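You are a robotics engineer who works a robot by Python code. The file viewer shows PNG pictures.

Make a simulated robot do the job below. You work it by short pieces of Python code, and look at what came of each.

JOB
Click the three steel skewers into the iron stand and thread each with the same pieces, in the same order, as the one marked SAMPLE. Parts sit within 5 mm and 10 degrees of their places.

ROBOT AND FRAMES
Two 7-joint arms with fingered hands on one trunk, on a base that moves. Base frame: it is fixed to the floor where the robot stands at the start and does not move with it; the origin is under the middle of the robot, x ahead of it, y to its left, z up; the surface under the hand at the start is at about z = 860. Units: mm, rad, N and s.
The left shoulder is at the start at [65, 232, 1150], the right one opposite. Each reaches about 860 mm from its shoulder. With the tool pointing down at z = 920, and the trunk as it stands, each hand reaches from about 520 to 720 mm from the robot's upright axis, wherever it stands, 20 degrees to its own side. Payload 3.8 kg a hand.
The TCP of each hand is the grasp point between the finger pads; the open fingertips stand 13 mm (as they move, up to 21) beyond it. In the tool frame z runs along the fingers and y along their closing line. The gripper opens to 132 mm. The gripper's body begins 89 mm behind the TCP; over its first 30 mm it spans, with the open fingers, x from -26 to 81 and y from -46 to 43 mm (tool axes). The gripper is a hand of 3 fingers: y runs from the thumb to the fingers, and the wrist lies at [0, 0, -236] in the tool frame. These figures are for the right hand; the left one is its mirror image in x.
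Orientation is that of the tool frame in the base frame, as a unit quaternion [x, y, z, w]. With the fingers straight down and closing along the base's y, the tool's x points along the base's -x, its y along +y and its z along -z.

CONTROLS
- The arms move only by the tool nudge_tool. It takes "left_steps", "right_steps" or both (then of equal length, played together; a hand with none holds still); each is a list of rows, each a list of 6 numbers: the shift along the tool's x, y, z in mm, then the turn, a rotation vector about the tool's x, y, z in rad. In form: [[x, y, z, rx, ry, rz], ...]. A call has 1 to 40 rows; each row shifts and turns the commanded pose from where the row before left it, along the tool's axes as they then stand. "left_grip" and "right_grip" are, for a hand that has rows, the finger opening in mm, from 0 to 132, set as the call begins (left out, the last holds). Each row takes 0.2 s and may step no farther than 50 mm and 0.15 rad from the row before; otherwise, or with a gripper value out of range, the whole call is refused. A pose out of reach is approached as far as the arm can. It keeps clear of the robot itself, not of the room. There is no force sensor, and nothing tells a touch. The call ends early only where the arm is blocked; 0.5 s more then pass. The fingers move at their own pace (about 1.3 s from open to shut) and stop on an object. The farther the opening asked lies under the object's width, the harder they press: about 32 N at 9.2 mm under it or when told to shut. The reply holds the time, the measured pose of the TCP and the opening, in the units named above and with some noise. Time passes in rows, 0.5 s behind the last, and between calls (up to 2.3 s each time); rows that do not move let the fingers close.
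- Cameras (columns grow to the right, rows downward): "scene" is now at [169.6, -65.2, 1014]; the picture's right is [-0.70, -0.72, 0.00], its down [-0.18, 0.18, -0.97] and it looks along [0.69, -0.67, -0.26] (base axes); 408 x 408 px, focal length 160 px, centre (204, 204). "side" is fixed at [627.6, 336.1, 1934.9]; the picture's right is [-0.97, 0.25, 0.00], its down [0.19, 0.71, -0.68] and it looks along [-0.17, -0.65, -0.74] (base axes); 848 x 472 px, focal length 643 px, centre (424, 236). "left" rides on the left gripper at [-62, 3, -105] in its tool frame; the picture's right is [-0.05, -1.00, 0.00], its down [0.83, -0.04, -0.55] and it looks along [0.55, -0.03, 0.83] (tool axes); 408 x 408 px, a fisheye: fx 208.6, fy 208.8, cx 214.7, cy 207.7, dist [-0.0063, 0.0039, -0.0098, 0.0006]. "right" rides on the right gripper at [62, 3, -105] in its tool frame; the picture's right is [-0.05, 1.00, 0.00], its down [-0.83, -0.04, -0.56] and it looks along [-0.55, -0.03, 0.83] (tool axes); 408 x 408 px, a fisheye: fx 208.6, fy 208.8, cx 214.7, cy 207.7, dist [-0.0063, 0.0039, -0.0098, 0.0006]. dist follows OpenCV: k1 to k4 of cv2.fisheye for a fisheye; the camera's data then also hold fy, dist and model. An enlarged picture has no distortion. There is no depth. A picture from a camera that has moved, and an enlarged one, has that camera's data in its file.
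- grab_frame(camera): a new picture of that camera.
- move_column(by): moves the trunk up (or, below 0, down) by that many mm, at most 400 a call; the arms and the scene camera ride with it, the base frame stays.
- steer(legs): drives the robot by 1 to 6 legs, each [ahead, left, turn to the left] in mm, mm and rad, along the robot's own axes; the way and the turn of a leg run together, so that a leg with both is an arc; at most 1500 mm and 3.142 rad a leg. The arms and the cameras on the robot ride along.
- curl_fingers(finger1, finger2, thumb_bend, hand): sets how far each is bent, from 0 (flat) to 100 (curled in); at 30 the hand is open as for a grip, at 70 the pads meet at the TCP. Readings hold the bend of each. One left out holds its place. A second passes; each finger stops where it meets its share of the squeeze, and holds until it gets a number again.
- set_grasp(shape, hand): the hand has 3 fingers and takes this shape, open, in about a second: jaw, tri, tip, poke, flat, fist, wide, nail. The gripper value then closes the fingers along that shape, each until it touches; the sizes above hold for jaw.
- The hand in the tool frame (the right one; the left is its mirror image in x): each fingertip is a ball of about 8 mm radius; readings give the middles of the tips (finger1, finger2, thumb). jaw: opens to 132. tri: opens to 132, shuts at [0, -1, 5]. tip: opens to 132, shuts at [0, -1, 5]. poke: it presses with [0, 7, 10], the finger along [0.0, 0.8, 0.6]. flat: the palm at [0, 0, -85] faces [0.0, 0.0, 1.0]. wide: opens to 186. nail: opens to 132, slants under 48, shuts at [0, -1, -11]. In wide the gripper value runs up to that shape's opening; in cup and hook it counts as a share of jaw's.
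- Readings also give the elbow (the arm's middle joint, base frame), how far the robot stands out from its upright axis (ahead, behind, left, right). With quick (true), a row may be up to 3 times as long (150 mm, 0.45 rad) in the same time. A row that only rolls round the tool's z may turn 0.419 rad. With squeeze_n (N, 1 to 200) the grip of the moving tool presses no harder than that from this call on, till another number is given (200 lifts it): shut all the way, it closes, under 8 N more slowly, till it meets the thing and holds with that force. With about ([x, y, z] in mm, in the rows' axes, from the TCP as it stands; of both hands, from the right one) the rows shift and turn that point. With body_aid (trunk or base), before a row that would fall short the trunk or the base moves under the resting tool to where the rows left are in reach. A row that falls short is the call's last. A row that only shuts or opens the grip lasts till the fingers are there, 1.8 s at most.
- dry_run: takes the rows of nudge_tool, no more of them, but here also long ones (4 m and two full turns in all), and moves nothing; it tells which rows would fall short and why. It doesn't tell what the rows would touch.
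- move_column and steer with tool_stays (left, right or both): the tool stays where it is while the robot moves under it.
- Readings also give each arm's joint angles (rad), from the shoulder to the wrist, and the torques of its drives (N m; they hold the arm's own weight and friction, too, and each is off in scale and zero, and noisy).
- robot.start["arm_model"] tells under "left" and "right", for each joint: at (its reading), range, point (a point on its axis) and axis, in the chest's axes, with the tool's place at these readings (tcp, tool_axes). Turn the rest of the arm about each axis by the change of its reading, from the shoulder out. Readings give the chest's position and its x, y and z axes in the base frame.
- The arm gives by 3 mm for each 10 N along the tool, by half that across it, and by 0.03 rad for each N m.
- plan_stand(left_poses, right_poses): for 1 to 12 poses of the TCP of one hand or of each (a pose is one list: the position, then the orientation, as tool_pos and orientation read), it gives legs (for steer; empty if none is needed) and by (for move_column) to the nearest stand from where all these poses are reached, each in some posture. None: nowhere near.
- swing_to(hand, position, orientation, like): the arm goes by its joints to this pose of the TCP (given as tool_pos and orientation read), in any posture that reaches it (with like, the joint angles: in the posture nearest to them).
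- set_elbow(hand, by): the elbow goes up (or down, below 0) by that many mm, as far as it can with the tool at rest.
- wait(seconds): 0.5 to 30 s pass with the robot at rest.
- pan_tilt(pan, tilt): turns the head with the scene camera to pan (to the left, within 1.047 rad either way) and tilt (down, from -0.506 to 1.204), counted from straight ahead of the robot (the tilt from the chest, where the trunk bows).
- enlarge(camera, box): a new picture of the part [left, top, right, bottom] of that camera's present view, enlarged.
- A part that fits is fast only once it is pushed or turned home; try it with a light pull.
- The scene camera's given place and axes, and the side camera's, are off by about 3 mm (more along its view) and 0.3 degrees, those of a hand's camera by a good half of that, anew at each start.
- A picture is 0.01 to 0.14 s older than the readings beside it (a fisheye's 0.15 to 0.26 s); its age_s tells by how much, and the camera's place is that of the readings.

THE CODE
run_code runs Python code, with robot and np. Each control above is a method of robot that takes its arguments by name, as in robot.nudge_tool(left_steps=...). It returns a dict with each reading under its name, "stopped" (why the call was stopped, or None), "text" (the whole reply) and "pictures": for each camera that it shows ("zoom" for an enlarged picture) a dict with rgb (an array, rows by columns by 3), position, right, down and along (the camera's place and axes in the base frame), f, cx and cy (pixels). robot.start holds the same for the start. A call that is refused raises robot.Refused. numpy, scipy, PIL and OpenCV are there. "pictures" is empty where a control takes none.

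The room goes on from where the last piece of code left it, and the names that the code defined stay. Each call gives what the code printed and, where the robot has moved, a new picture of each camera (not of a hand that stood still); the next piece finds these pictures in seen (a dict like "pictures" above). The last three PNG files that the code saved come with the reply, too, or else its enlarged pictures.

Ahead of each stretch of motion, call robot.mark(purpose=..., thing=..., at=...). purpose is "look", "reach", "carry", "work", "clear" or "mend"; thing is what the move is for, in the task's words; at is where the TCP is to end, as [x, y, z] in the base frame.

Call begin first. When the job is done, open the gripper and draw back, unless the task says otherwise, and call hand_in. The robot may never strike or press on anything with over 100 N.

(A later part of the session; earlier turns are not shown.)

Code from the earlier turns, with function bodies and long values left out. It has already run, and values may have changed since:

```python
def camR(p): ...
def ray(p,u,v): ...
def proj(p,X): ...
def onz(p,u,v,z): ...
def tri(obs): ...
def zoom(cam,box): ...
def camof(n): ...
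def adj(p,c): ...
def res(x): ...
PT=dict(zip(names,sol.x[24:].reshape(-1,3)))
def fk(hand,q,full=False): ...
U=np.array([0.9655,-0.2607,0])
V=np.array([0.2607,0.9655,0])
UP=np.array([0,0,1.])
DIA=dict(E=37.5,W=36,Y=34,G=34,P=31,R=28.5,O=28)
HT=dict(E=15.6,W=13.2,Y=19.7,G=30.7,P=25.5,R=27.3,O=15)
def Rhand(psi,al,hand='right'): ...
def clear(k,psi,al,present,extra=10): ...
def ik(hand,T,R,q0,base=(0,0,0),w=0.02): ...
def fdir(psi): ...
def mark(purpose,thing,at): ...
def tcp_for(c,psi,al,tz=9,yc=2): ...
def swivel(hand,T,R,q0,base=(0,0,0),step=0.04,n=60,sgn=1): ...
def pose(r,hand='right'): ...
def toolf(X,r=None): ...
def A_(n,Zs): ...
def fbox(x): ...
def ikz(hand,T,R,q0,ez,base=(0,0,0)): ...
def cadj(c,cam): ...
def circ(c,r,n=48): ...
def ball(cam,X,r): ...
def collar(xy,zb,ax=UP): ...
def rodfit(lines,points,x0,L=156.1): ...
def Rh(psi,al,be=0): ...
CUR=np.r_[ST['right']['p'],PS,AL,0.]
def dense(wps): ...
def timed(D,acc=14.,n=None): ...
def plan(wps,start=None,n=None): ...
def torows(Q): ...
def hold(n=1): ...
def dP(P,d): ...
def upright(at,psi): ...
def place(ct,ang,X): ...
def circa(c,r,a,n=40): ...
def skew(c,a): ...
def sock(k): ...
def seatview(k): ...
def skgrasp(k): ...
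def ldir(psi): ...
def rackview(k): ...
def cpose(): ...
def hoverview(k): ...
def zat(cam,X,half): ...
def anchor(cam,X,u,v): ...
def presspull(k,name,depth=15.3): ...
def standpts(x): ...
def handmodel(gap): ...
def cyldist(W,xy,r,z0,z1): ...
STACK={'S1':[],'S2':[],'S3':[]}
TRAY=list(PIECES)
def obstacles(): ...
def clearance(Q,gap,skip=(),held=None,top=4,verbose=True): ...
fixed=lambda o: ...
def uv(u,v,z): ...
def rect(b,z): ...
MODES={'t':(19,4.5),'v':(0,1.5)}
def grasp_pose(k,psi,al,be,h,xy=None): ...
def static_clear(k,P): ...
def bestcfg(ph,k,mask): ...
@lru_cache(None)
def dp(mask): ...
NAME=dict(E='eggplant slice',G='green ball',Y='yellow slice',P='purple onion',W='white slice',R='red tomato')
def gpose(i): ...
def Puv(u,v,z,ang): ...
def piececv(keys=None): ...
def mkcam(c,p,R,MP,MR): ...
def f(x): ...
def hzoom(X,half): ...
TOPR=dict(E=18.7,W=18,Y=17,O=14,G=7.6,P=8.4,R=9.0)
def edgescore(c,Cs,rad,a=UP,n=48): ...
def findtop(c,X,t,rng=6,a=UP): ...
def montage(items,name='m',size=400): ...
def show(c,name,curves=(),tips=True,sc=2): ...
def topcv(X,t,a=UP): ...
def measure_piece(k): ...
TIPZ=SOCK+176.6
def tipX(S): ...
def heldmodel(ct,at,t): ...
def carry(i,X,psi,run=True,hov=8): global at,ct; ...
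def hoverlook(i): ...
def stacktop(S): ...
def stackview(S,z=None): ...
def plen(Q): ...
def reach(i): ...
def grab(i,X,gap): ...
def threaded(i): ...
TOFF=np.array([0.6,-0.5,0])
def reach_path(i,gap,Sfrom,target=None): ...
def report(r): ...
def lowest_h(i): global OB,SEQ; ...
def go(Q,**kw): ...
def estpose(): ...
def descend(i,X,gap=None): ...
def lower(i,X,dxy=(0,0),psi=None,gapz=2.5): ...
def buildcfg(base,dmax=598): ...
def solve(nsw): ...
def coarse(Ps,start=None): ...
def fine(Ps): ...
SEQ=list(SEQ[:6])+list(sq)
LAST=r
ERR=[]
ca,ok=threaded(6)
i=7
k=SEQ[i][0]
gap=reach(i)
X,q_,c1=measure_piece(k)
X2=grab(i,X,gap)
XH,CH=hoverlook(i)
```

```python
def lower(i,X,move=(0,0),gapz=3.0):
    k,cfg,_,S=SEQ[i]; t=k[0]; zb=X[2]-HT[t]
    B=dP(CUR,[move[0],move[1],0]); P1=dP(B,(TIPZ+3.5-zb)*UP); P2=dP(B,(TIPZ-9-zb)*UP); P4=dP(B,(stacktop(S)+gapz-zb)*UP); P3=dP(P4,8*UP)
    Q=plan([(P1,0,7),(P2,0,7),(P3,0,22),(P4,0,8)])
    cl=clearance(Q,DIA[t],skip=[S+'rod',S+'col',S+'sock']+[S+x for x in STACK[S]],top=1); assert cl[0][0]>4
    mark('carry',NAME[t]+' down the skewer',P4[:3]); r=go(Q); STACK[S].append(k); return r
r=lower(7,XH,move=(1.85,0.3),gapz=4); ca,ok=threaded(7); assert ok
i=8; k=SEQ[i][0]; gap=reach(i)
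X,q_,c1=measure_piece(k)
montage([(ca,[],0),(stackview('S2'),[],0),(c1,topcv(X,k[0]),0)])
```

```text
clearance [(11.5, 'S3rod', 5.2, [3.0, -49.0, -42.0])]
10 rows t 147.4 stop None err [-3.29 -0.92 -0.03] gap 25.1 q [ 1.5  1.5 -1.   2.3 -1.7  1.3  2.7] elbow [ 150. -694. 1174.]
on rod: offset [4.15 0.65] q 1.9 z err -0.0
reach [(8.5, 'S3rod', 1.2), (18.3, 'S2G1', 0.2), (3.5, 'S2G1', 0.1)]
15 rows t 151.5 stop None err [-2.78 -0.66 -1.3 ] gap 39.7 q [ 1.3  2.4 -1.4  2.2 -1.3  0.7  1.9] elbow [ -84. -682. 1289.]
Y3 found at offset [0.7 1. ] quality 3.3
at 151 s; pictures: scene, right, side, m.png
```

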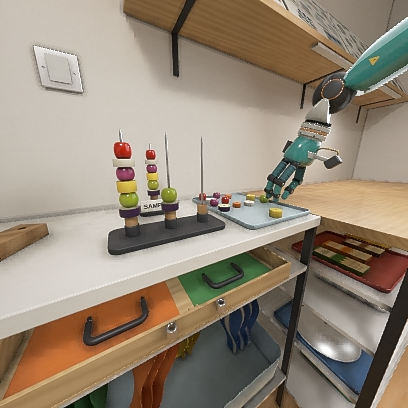

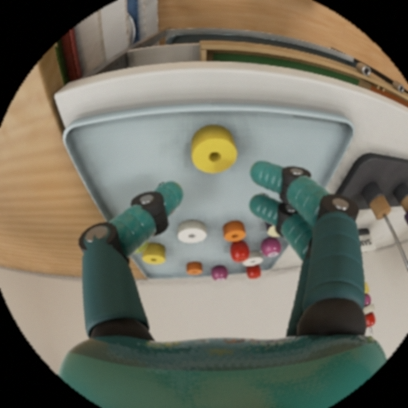

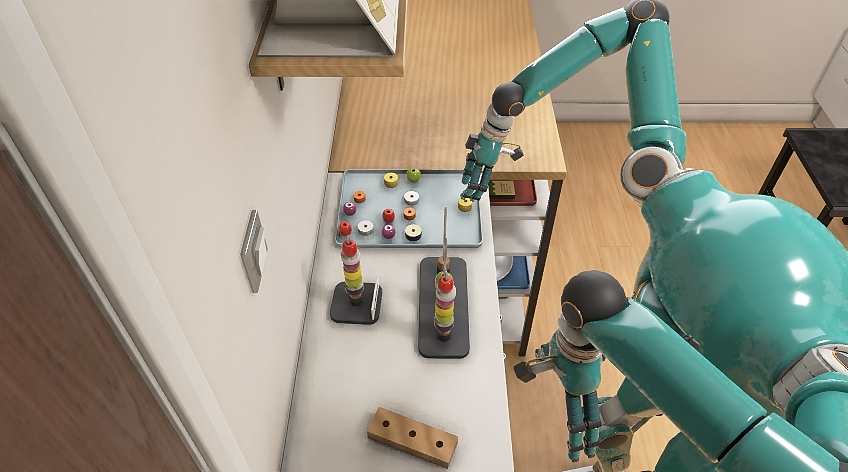

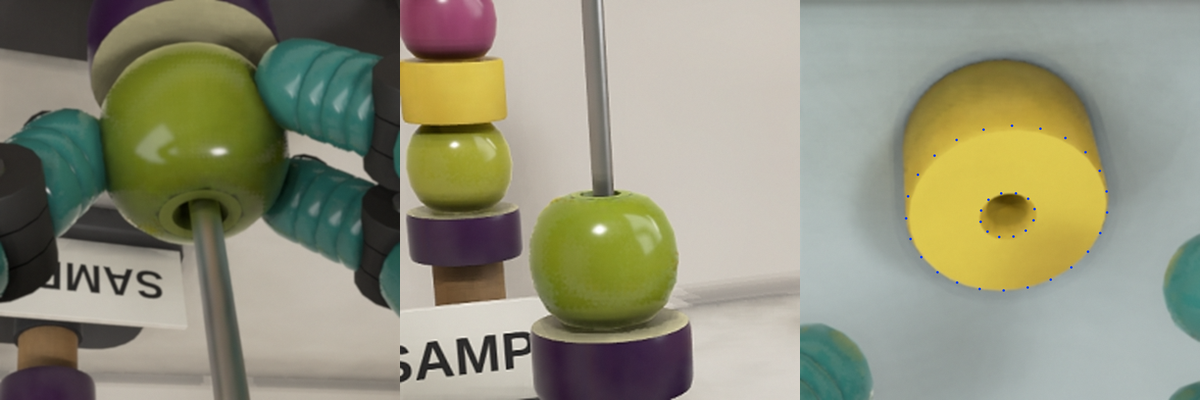

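```python
CUR[:3]+=[-2.2,-0.5,-0.3]; ERR=[e-[-2.2,-0.5,-0.3] for e in ERR[-2:]]
def threaded(i,gapz=3.5):
    k,cfg,_,S=SEQ[i]; X=np.array([*PT[S][:2],stacktop(S)+gapz]); c=hzoom(X,55); Xf,q_=findtop(c,X,k[0]); ze=LAST['right_tool_pos'][2]-CUR[2]
    print('on rod: offset',(Xf-X)[:2],'q %.1f'%q_,'z err %.1f'%ze)
    return c,np.linalg.norm((Xf-X)[:2])<4.8 and abs(ze)<3.5
X,q_,c1=measure_piece(k)
X2=grab(i,X,gap); r=carry(i,X2,3); XH,CH=hoverlook(i)
```

```text
Y3 found at offset [-0.5   0.65] quality 3.3
5 rows t 152.7 stop None err [ 1.53 -1.31  0.13] gap 39.7 q [ 1.2  2.3 -1.5  2.2 -1.4  0.6  1.9] elbow [ -57. -694. 1281.]
1 rows t 153.8 stop None err [ 1.73 -0.81  1.43] gap 23.9 q [ 1.2  2.3 -1.5  2.2 -1.4  0.6  1.9] elbow [ -57. -694. 1281.]
span 41.3 expected 46.9
in hand shift [-1.8   0.35] q 2.4
carry fr 0.60 [(12.2, 'S3rod', 9.2, [-3.0, 1.0, 8.0]), (47.2, 'S1rod', 13.0, [-9.0, 39.0, -10.0])] (19.9, 'S2rod', 11.0, [-1.0, 6.0, 8.0]) [(95.1, 'W1', 0.0, [-3.0, 1.0, 8.0])]
14 rows t 157.0 stop None err [-0.92  0.17 -1.08] gap 23.5 q [ 1.7  1.5 -0.7  2.1 -1.4  1.7  2.6] elbow [ 170. -674. 1198.]
held top [-0.15 -0.3   0.  ] q 2.5  top-tip [ 0.16 -0.67 27.65]
at 157 s; pictures: scene, right, side, m.png
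```

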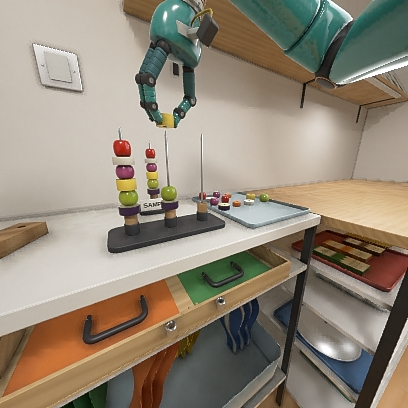

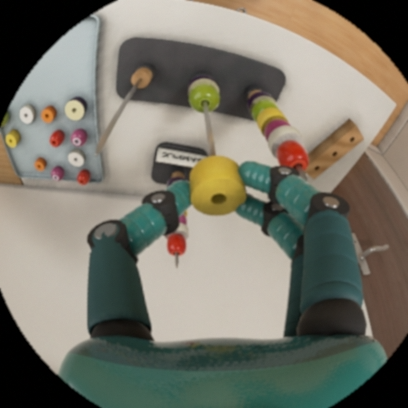

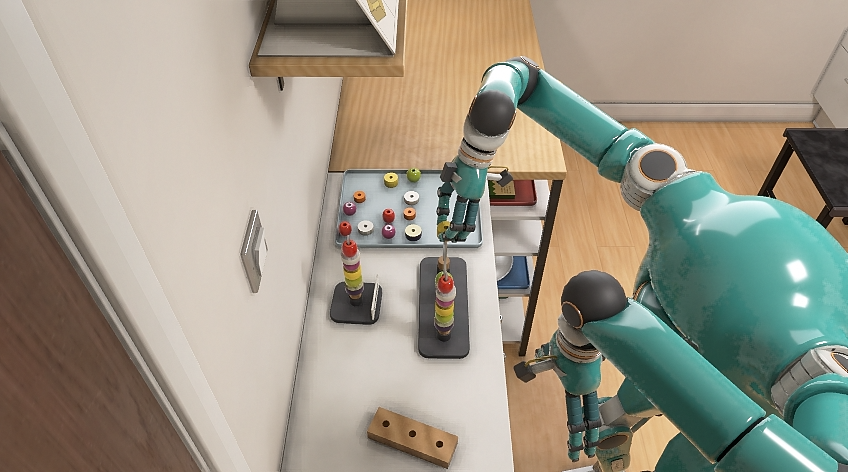

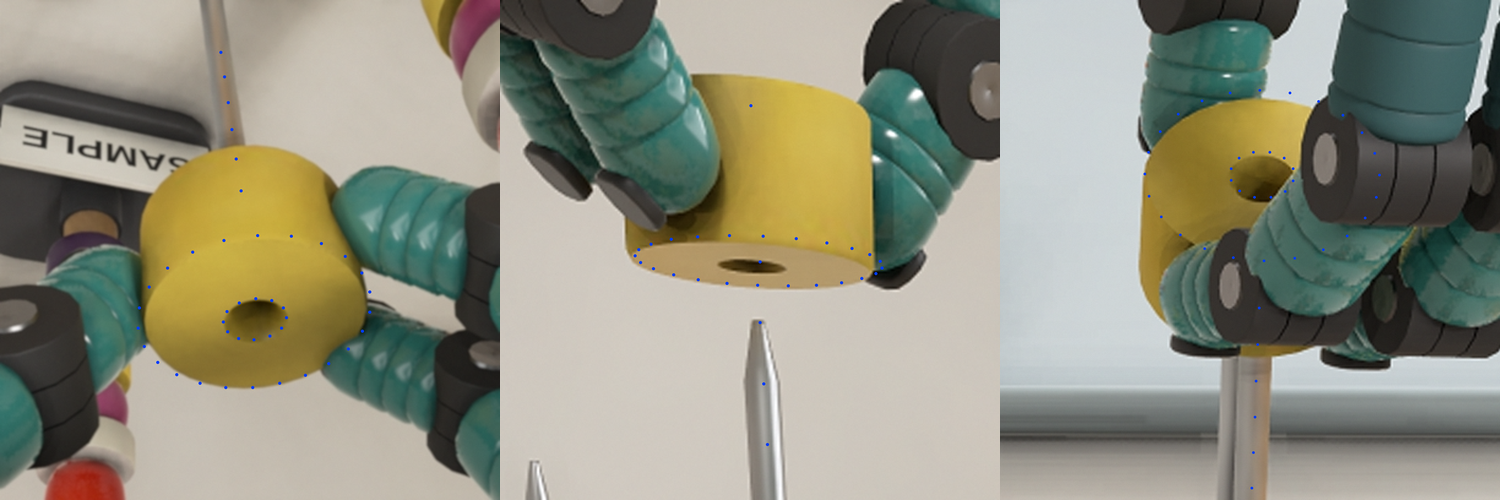

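```python
r=lower(8,XH,move=(0.4,-0.6)); ca,ok=threaded(8,3); assert ok
i=9; k=SEQ[i][0]; lowest_h(i); gap=reach(i)
X,q_,c1=measure_piece(k)
montage([(ca,[],0),(stackview('S2'),[],0),(c1,topcv(X,k[0]),0)],size=330)
```

```text
clearance [(11.6, 'S3rod', 5.2, [3.0, -49.0, -42.0])]
9 rows t 159.1 stop None err [-0.72  1.07 -0.73] gap 23.5 q [ 1.4  1.5 -0.8  2.2 -1.6  1.5  2.6] elbow [ 158. -694. 1160.]
on rod: offset [ 0.85 -1.  ] q 2.3 z err -0.7
('P1', ('t', 5, 13.75, 577), 5.6, 'S2')
reach [(9.0, 'S3rod', 1.4), (20.0, 'S2Y3', 0.2), (2.7, 'S2Y3', 0.0)]
19 rows t 163.9 stop None err [0.63 1.34 1.4 ] gap 36.1 q [ 1.3  1.5 -0.9  1.  -1.4  1.3  1.4] elbow [ 158. -690. 1140.]
P1 found at offset [-2.   -0.65] quality 2.2
at 164 s; pictures: scene, right, side, m.png
```

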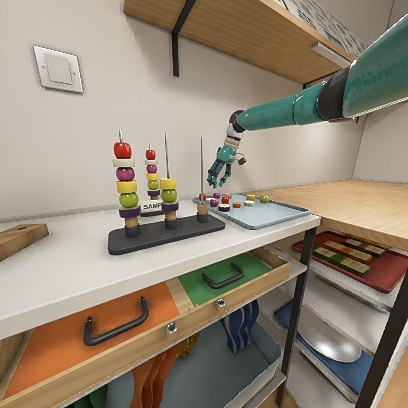

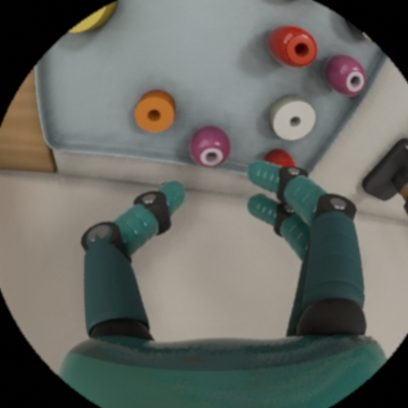

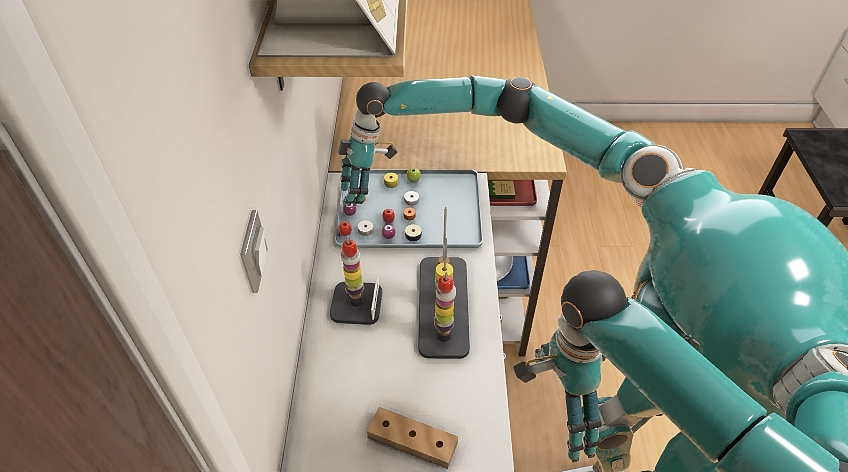

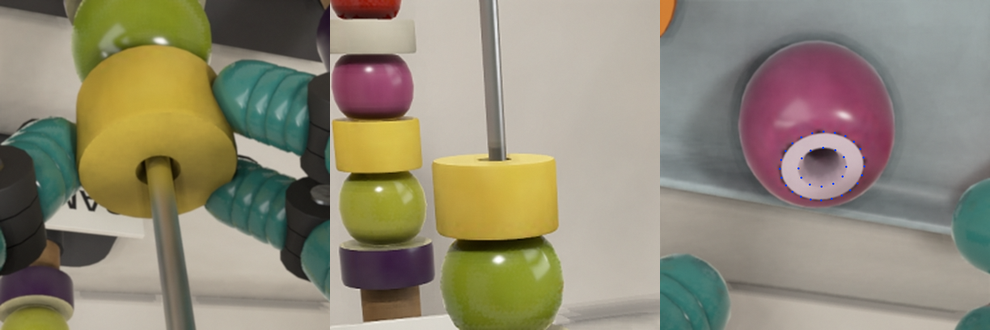

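```python
X2=grab(i,X,gap); r=carry(i,X2,3); XH,CH=hoverlook(i)
```

```text
5 rows t 165.2 stop None err [2.85 1.5  0.71] gap 36.1 q [ 1.2  1.4 -0.9  1.  -1.4  1.2  1.3] elbow [ 155. -692. 1121.]
1 rows t 166.3 stop None err [1.55 1.7  0.51] gap 23.0 q [ 1.2  1.4 -0.9  1.  -1.4  1.2  1.3] elbow [ 158. -691. 1123.]
span 39.3 expected 43.7
in hand shift [1.3 1. ] q 2.1
carry fr 0.70 [(39.6, 'S3rod', 10.8, [2.0, 1.0, 5.0]), (50.1, 'S1rod', 14.0, [-15.0, 38.0, -10.0])] (18.8, 'S2rod', 11.9, [12.0, 24.0, 5.0]) [(5.9, 'O1', 0.0, [3.0, -36.0, -13.0])]
15 rows t 169.5 stop None err [-0.91  0.07  0.16] gap 21.6 q [ 1.7  1.5 -0.8  2.1 -1.4  1.6  2.6] elbow [ 162. -678. 1212.]
held top [0.35 0.85 0.  ] q 2.0  top-tip [ 1.07  1.66 33.74]
at 170 s; pictures: scene, right, side, m.png
```

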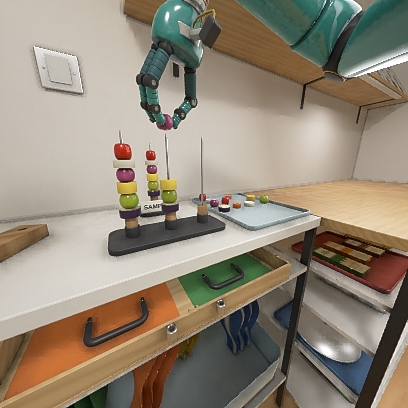

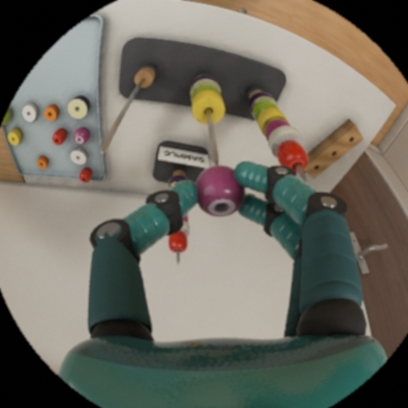

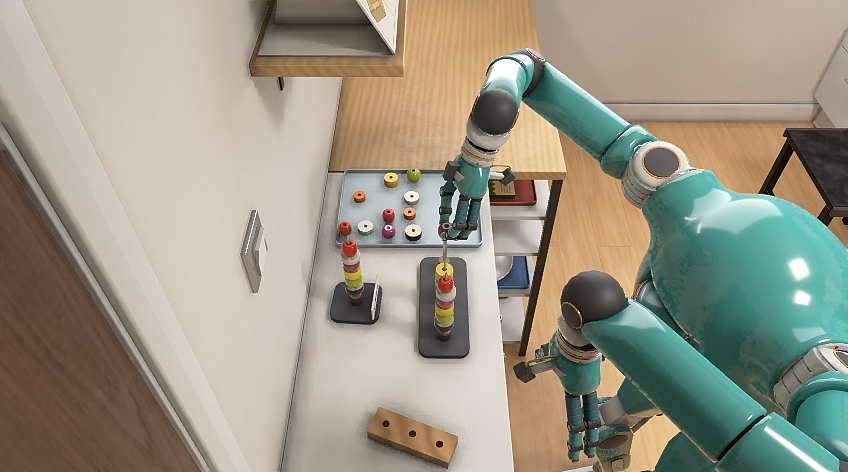

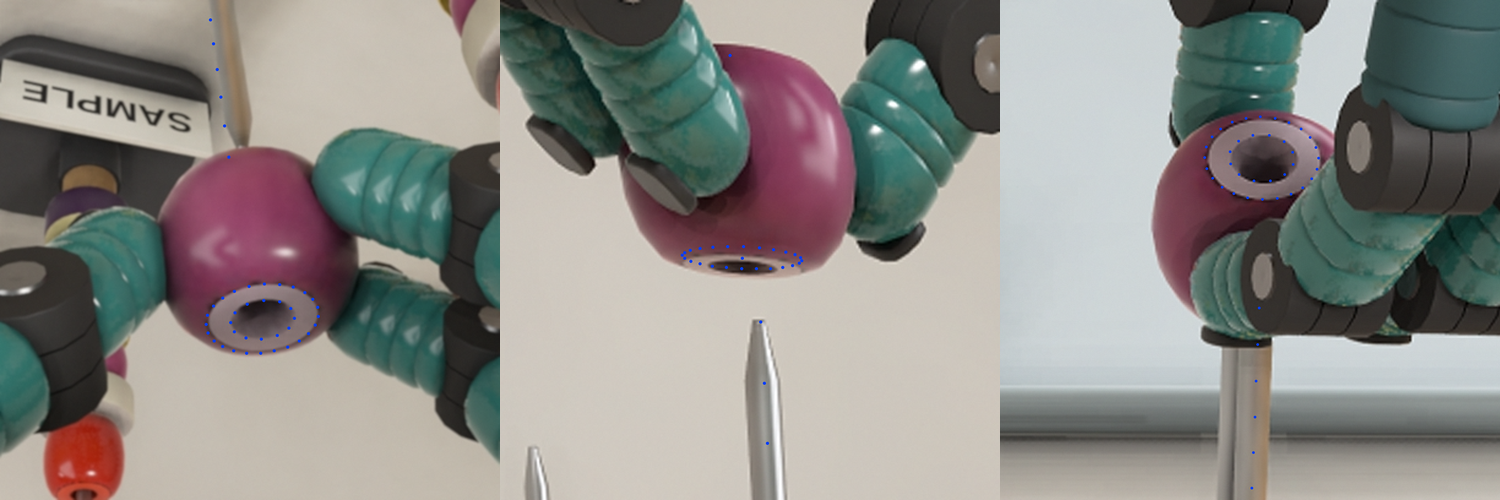

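```python
r=lower(9,XH,move=(0.1,-2.0),gapz=3.5); ca,ok=threaded(9,3.5); assert ok
i=10; k=SEQ[i][0]; gap=reach(i)
X,q_,c1=measure_piece(k)
montage([(ca,[],0),(stackview('S2'),[],0),(c1,topcv(X,k[0]),0)],size=330)
```

```text
clearance [(9.4, 'S3rod', 5.4, [3.0, -48.0, -42.0])]
8 rows t 171.5 stop None err [-1.21  0.87 -0.69] gap 21.6 q [ 1.5  1.5 -0.8  2.2 -1.6  1.4  2.6] elbow [ 150. -692. 1185.]
on rod: offset [ 0.65 -0.35] q 2.0 z err -0.7
Traceback (most recent call last):
  File "code98", line 3, in <module>
    i=10; k=SEQ[i][0]; gap=reach(i)
                           ~~~~~^^^
  File "code75", line 30, in reach
    Q=reach_path(i,gap,SEQ[i-1][3]); mark('reach',NAME[k[0]],dP(gpose(i),TOFF)[:3])
  File "code78", line 29, in reach_path
    raise RuntimeError('no path')
RuntimeError: no path
at 172 s; pictures: scene, right, side, 465_zoom.png
```

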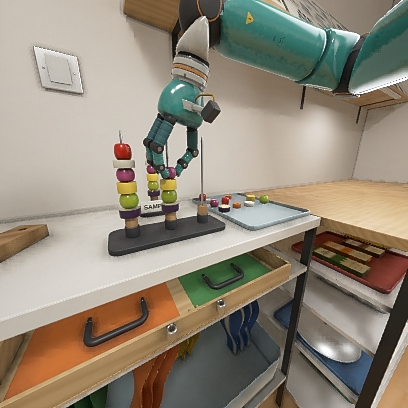

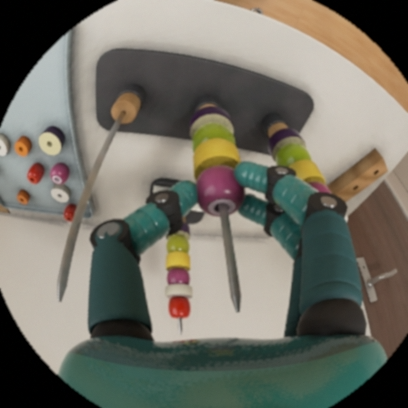

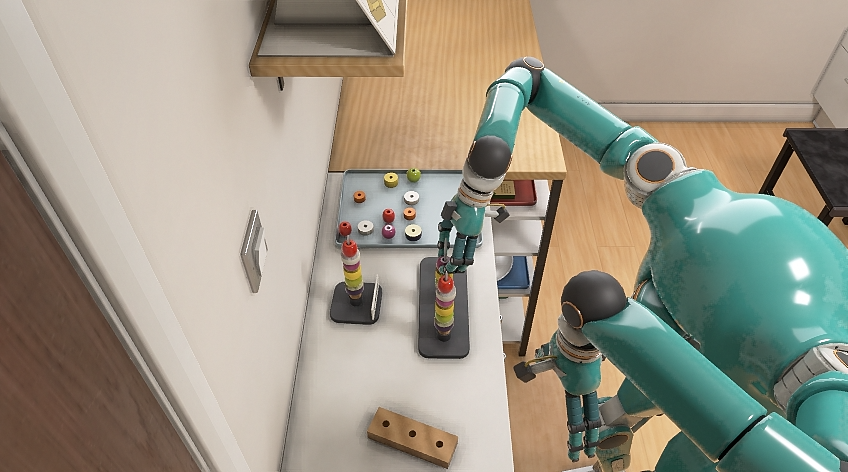

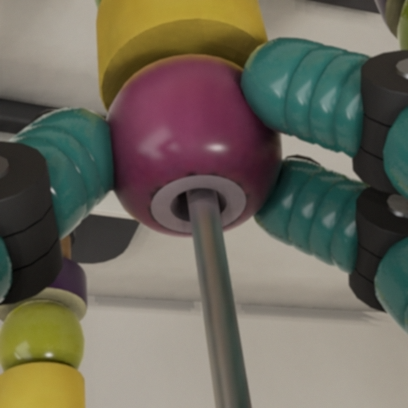

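```python
def reach_path(i,gap,Sfrom,target=None):
    k=SEQ[i][0]; G=dP(gpose(i),TOFF); pre=G.copy(); pre[2]=max(G[2]+40,926)
    f=fdir(CUR[3]); l=ldir(CUR[3]); cands=[]
    own=[Sfrom+'rod',Sfrom+'col',Sfrom+'sock']+[Sfrom+x for x in STACK[Sfrom]]
    for l0 in(0,3):
      w0=dP(CUR,15*UP-7*f+l0*l)
      for bk in(55,70,85,100):
        for lf in(4,14,-10):
            w1=dP(CUR,20*UP-bk*f+lf*l); w1[3:]+=(pre[3:]-CUR[3:])*0.08
            for du,vv in((None,None),(0,-420),(-15,-440),(-30,-450),(0,-460),(10,-480),(30,-490)):
                wp=[(w0,(7,12),15),(w1,(24,45),28)]
                if du is not None:
                    if vv>w1[:3]@V-40 or vv<pre[:3]@V+10: continue
                    fr=min((w1[:3]@V-vv)/(w1[:3]@V-pre[:3]@V),0.8)
                    w2=np.r_[uv(w1[:3]@U+du,vv,max(940,w1[2]+(pre[2]-w1[2])*fr)),w1[3:]+(pre[3:]-w1[3:])*fr*0.8]; wp.append((w2,45,45))
                wp+=[(dP(pre,10*UP),(35,8),45),(pre,0,16)]
                Q=plan(wp); cands.append((len(Q)+plen(Q)/100+l0*0.1,Q))
    cands.sort(key=lambda x:x[0]); why={}
    for c,Q in cands:
        c2=clearance(Q[3:],gap,verbose=False); far=[x for x in c2 if x[1] not in TRAY][0]
        if c2[0][0]<12 or far[0]<16: why[c2[0][1]]=max(why.get(c2[0][1],-99),c2[0][0]); continue
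        c1=clearance(Q[:4],gap,skip=own,verbose=False)
        if c1[0][0]<6: why['start'+c1[0][1]]=c1[0][0]; continue
        c3=[x for x in clearance(Q[1:4],gap,verbose=False) if x[1] in own and x[1]!=Sfrom+'rod']
        if c3[0][0]<0.5: why['own']=c3[0][0]; continue
        print('reach',[x[:3] for x in (c1[0],c2[0],c3[0])]); return Q
    raise RuntimeError('no path %s'%why)
gap=reach(i)
X,q_,c1=measure_piece(k)
montage([(stackview('S2'),[],0),(c1,topcv(X,k[0]),0)],size=330)
```

```text
reach [(6.2, 'S3rod', 1.1), (20.2, 'S2P1', 0.4), (4.3, 'S2P1', 0.0)]
17 rows t 175.9 stop None err [1.1  0.94 0.6 ] gap 41.9 q [ 1.5  1.3 -1.   1.  -1.5  1.6  1.7] elbow [ 205. -658. 1146.]
W3 found at offset [-0.65 -0.15] quality 3.7
at 176 s; pictures: scene, right, side, m.png
```

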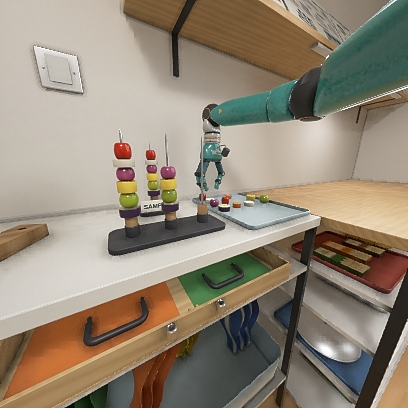

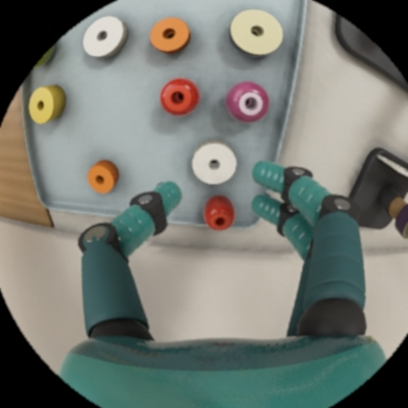

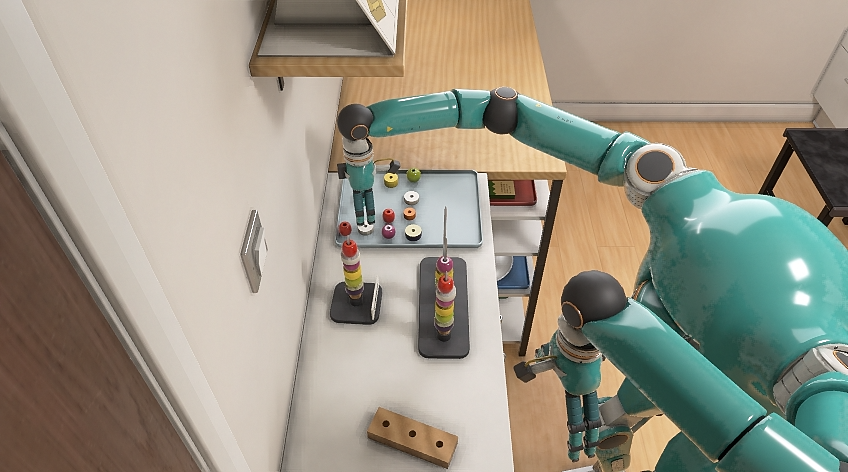

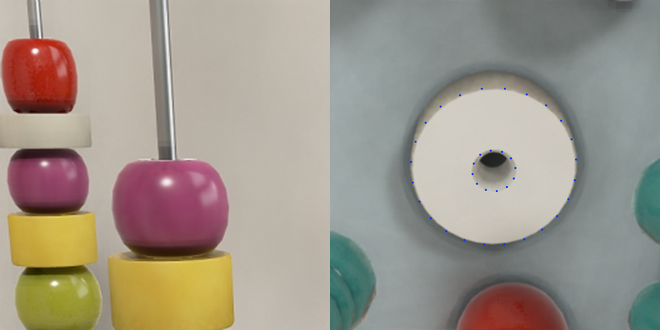

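```python
def bestpsi(i,opts,gap):
    k,(m,psi,h,_),cl,S=SEQ[i]; res=[]
    for ps in opts:
        P=np.r_[PT[S][:2],stacktop(S)+3+max(h,9.5)+4.5,ps,*MODES[m]]
        c=clearance(np.array([dP(P,80*UP),P,dP(P,15*UP-7*fdir(ps)),dP(P,20*UP-70*fdir(ps)+8*ldir(ps))]),gap,skip=[S+'rod',S+'col',S+'sock']+[S+x for x in STACK[S]],verbose=False)[0]; res.append((c[0],ps,c[1]))
    print(res); return max(res)[1]
ps=bestpsi(i,(0,5,10,15,20),41)
X2=grab(i,X,gap); r=carry(i,X2,ps); XH,CH=hoverlook(i)
```

```text
[(10.0, 0, 'S1R2'), (10.6, 5, 'S1R2'), (11.9, 10, 'S1R2'), (11.6, 15, 'S3rod'), (9.1, 20, 'S3rod')]
5 rows t 177.4 stop None err [0.84 0.52 0.47] gap 41.9 q [ 1.4  1.3 -1.   1.  -1.5  1.5  1.7] elbow [ 204. -658. 1120.]
1 rows t 178.5 stop None err [0.94 0.52 0.87] gap 26.7 q [ 1.4  1.3 -1.   1.  -1.5  1.5  1.7] elbow [ 204. -658. 1120.]
span 44.9 expected 49.1
in hand shift [-1.85  0.15] q 2.7
carry fr 0.70 [(33.8, 'S3rod', 8.8, [13.0, 1.0, 8.0]), (38.7, 'S1rod', 12.0, [-15.0, 40.0, -10.0])] (17.0, 'S2rod', 9.9, [12.0, 26.0, 5.0]) [(11.1, 'P2', 0.0, [15.0, 40.0, -10.0])]
13 rows t 181.3 stop None err [-0.86 -0.59 -0.47] gap 27.9 q [ 2.   1.4 -1.1  1.8 -1.2  1.8  2.3] elbow [ 203. -639. 1240.]
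held top [0.7  0.65 0.  ] q 2.4  top-tip [ 1.05  0.89 21.33]
at 181 s; pictures: scene, right, side, m.png
```

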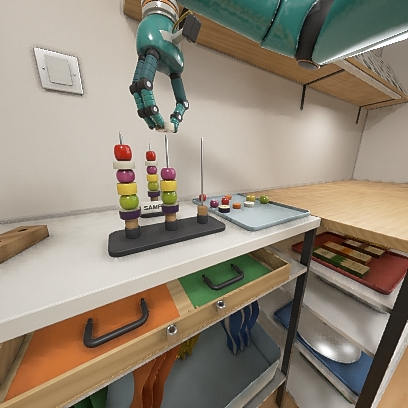

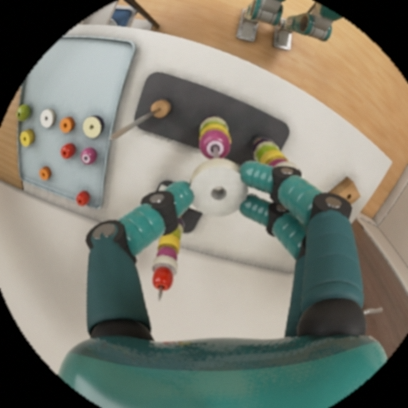

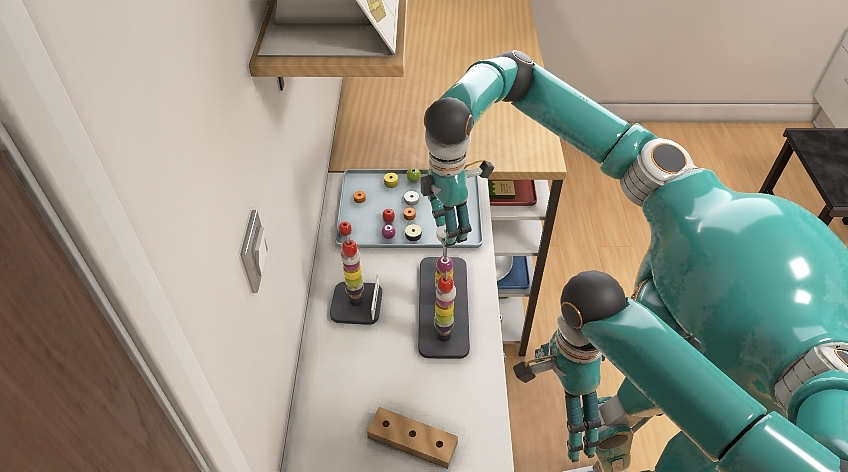

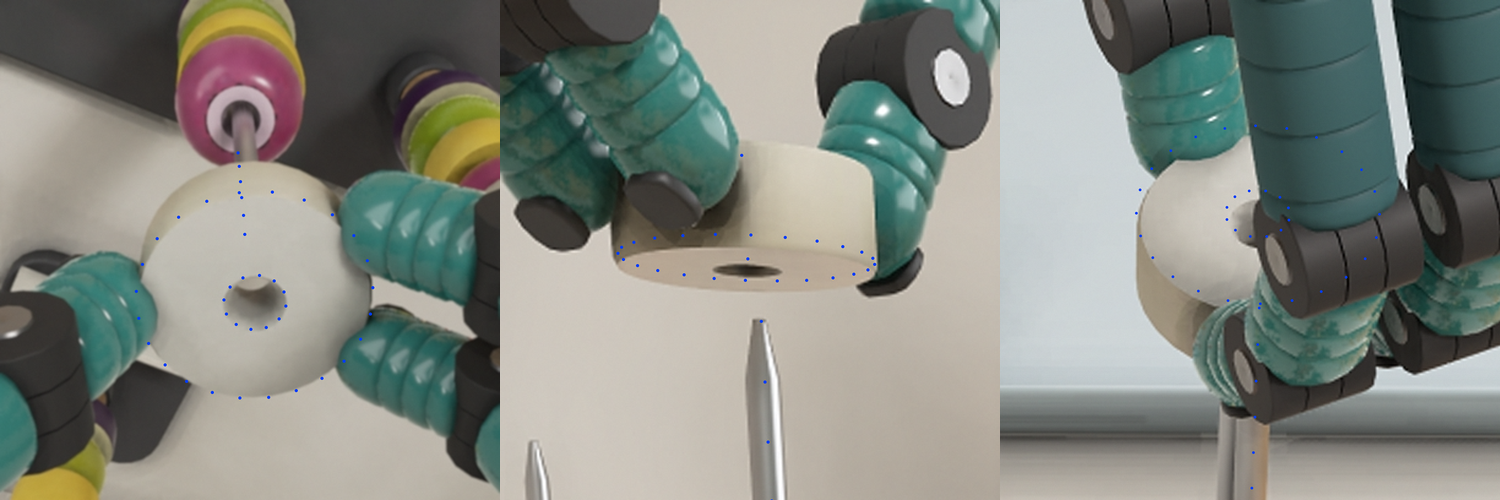

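```python
r=lower(10,XH,move=(0.4,-1.6),gapz=3.5); ca,ok=threaded(10,3.5); assert ok
i=11; k=SEQ[i][0]; lowest_h(i); gap=reach(i)
X,q_,c1=measure_piece(k)
montage([(ca,[],0),(stackview('S2'),[],0),(c1,topcv(X,k[0]),0)],size=330)
```

```text
clearance [(14.1, 'S1R2', 7.0, [-12.0, 46.0, -29.0])]
7 rows t 183.0 stop None err [-0.16 -0.39 -0.05] gap 27.9 q [ 1.8  1.4 -1.1  1.9 -1.3  1.7  2.4] elbow [ 199. -648. 1212.]
on rod: offset [ 1.2 -1. ] q 2.2 z err -0.0
('R3', ('t', -5, 14.65, 550), 6.5, 'S2')
reach [(13.3, 'S3rod', 2.2), (17.9, 'S3rod', 0.2), (3.9, 'S2W3', 0.0)]
19 rows t 187.8 stop None err [ 0.54  0.63 -0.8 ] gap 38.3 q [ 1.6  1.5 -1.3  1.2 -1.4  1.1  1.8] elbow [ 171. -681. 1171.]
R3 found at offset [-0.85  1.  ] quality 2.2
at 188 s; pictures: scene, right, side, m.png
```

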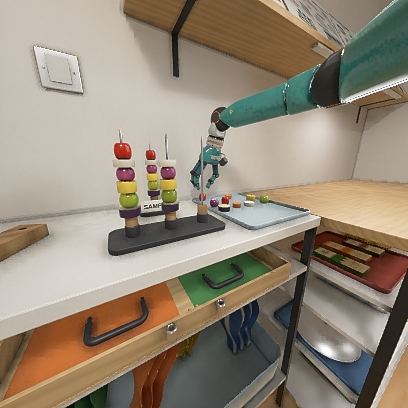

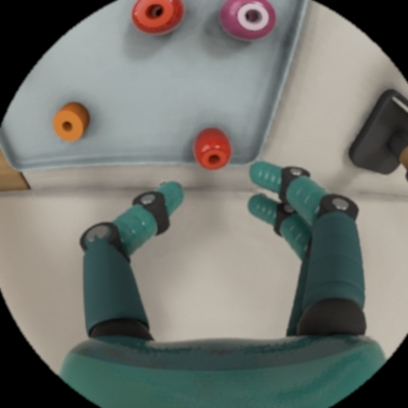

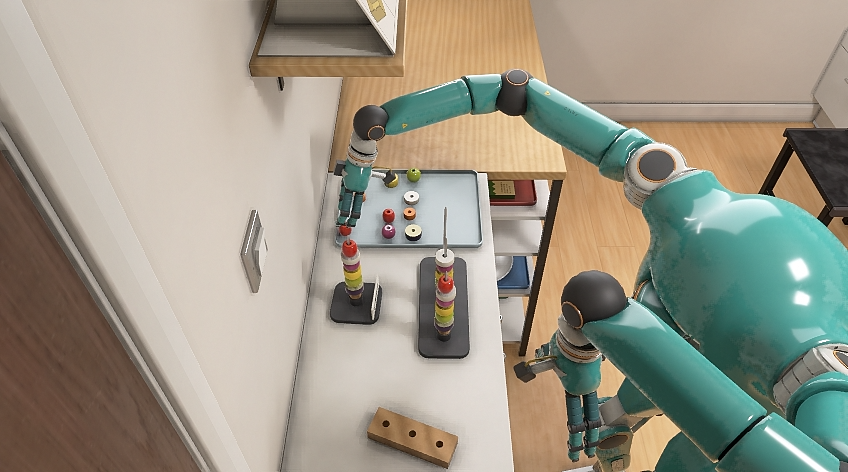

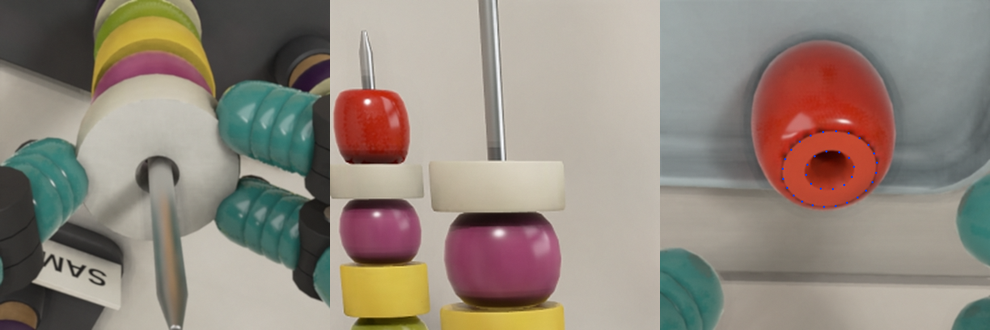

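```python
ps=bestpsi(i,(0,4,8),44)
X2=grab(i,X,gap); r=carry(i,X2,ps); XH,CH=hoverlook(i)
```

```text
[(11.7, 0, 'S3rod'), (11.8, 4, 'S3rod'), (12.7, 8, 'S3rod')]
5 rows t 189.1 stop None err [0.18 0.06 0.91] gap 34.5 q [ 1.5  1.4 -1.4  1.2 -1.4  1.   1.8] elbow [ 175. -677. 1159.]
1 rows t 190.6 stop None err [-0.02  0.16  1.01] gap 20.5 q [ 1.5  1.4 -1.4  1.2 -1.4  1.   1.8] elbow [ 175. -677. 1159.]
span 35.6 expected 41.0
in hand shift [-1.    1.65] q 2.2
carry fr 0.70 [(44.1, 'S3rod', 13.0, [3.0, -35.0, -13.0]), (51.9, 'S1rod', 13.0, [-15.0, 37.0, -10.0])] (19.6, 'S2rod', 10.9, [12.0, 22.0, 5.0]) [(47.9, 'O1', 0.0, [3.0, -48.0, -42.0])]
14 rows t 193.6 stop None err [-0.66  0.71 -0.18] gap 20.5 q [ 2.   1.6 -1.1  2.1 -1.3  1.5  2.4] elbow [ 137. -680. 1244.]
held top [0.35 0.   0.  ] q 1.9  top-tip [ 0.36  0.27 35.38]
at 194 s; pictures: scene, right, side, m.png
```

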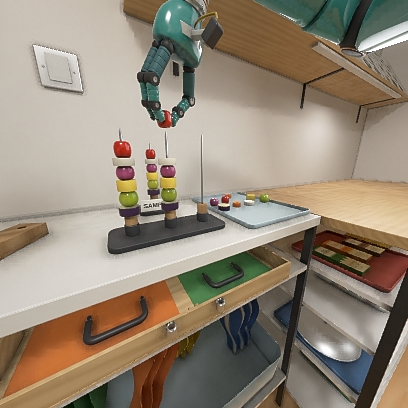

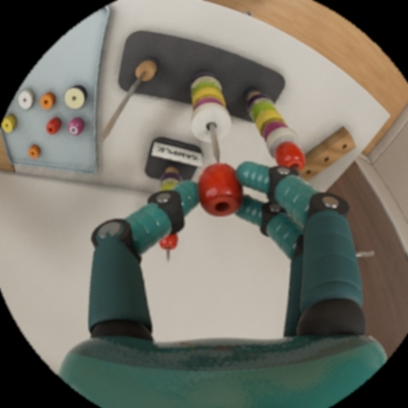

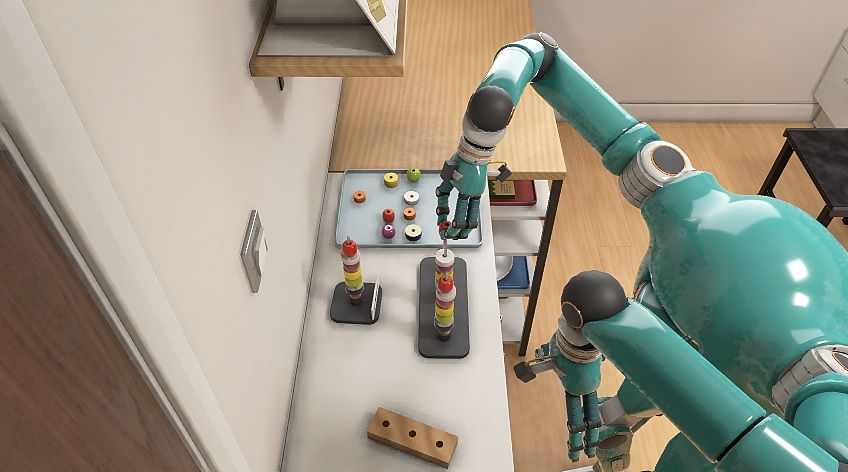

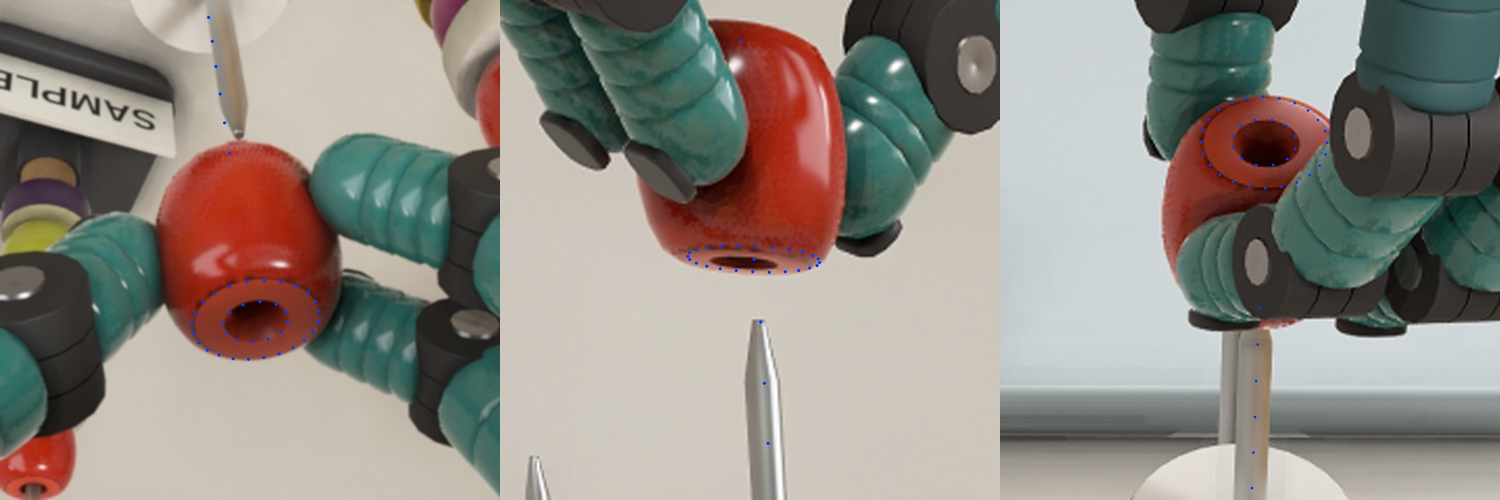

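```python
r=lower(11,XH,move=(0.3,-1.5),gapz=3.0); ca,ok=threaded(11,3.0); assert ok
i=12; k=SEQ[i][0]; gap=reach(i)
X,q_,c1=measure_piece(k)
montage([(ca,[],0),(stackview('S2'),[],0),(c1,topcv(X,k[0]),0)],size=330)
```

```text
clearance [(11.7, 'S3rod', 6.0, [3.0, -48.0, -42.0])]
6 rows t 195.3 stop None err [ 0.94 -0.19  0.01] gap 20.5 q [ 1.9  1.6 -1.2  2.2 -1.4  1.4  2.5] elbow [ 137. -687. 1230.]
on rod: offset [ 0.65 -1.35] q 1.8 z err 0.0
reach [(9.3, 'S3rod', 0.0), (19.5, 'S3rod', 0.6), (5.5, 'S2R3', 0.0)]
15 rows t 199.2 stop None err [ 1.64 -0.37 -0.7 ] gap 43.8 q [ 1.7  1.8 -1.5  1.6 -1.   1.1  0.8] elbow [  76. -711. 1209.]
E3 found at offset [-1.15  0.7 ] quality 4.0
at 199 s; pictures: scene, right, side, m.png
```

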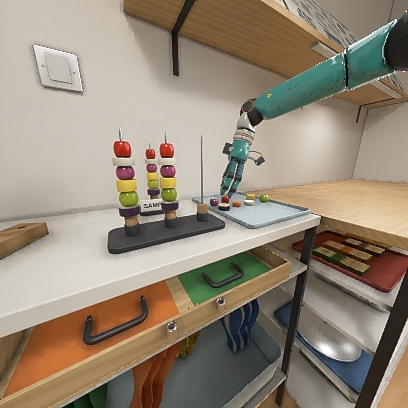

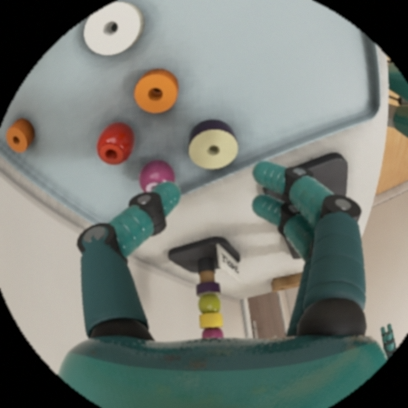

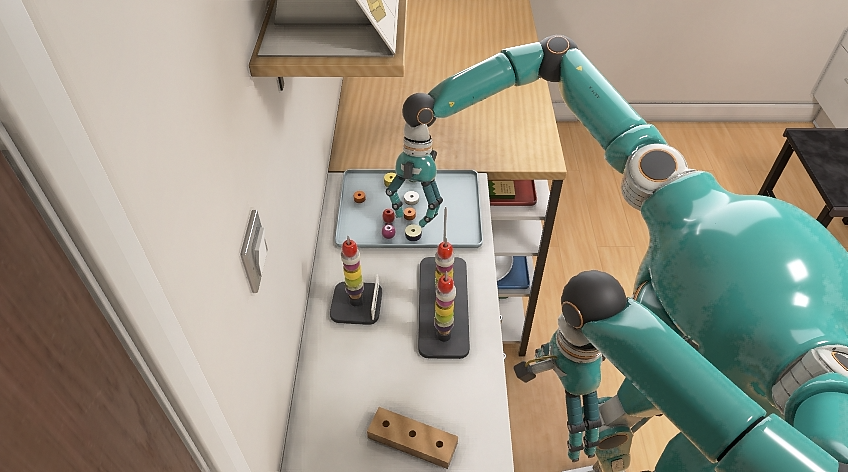

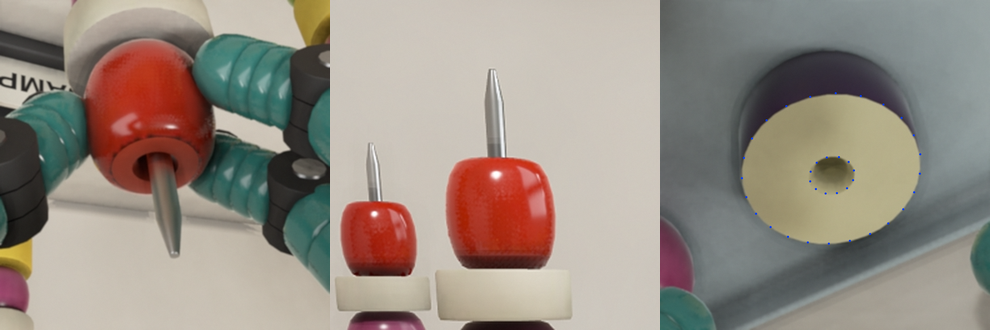

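```python
X2=grab(i,X,gap); r=carry(i,X2,30); XH,CH=hoverlook(i)
```

```text
5 rows t 200.5 stop None err [ 1.32 -1.02  0.36] gap 43.8 q [ 1.6  1.8 -1.5  1.6 -1.   1.   0.7] elbow [  82. -715. 1201.]
1 rows t 201.6 stop None err [ 1.32 -1.02  0.26] gap 30.4 q [ 1.6  1.8 -1.5  1.6 -1.   1.   0.7] elbow [  82. -715. 1201.]
span 47.8 expected 50.7
in hand shift [-1.15 -1.2 ] q 2.6
carry fr 0.70 [(49.4, 'S2rod', 10.0, [-12.0, 27.0, 5.0]), (55.4, 'S2R3', 10.0, [-12.0, 27.0, 5.0])] (11.6, 'S3rod', 6.6, [-15.0, 41.0, -10.0]) [(5.4, 'P2', 0.0, [-3.0, -39.0, -13.0])]
11 rows t 204.0 stop None err [0.67 1.14 0.32] gap 30.2 q [ 1.9  1.8 -1.1  2.  -1.1  1.5  1.7] elbow [  68. -705. 1239.]
held top [0. 1. 0.] q 2.6  top-tip [ 0.87  0.78 23.62]
at 204 s; pictures: scene, right, side, m.png
```

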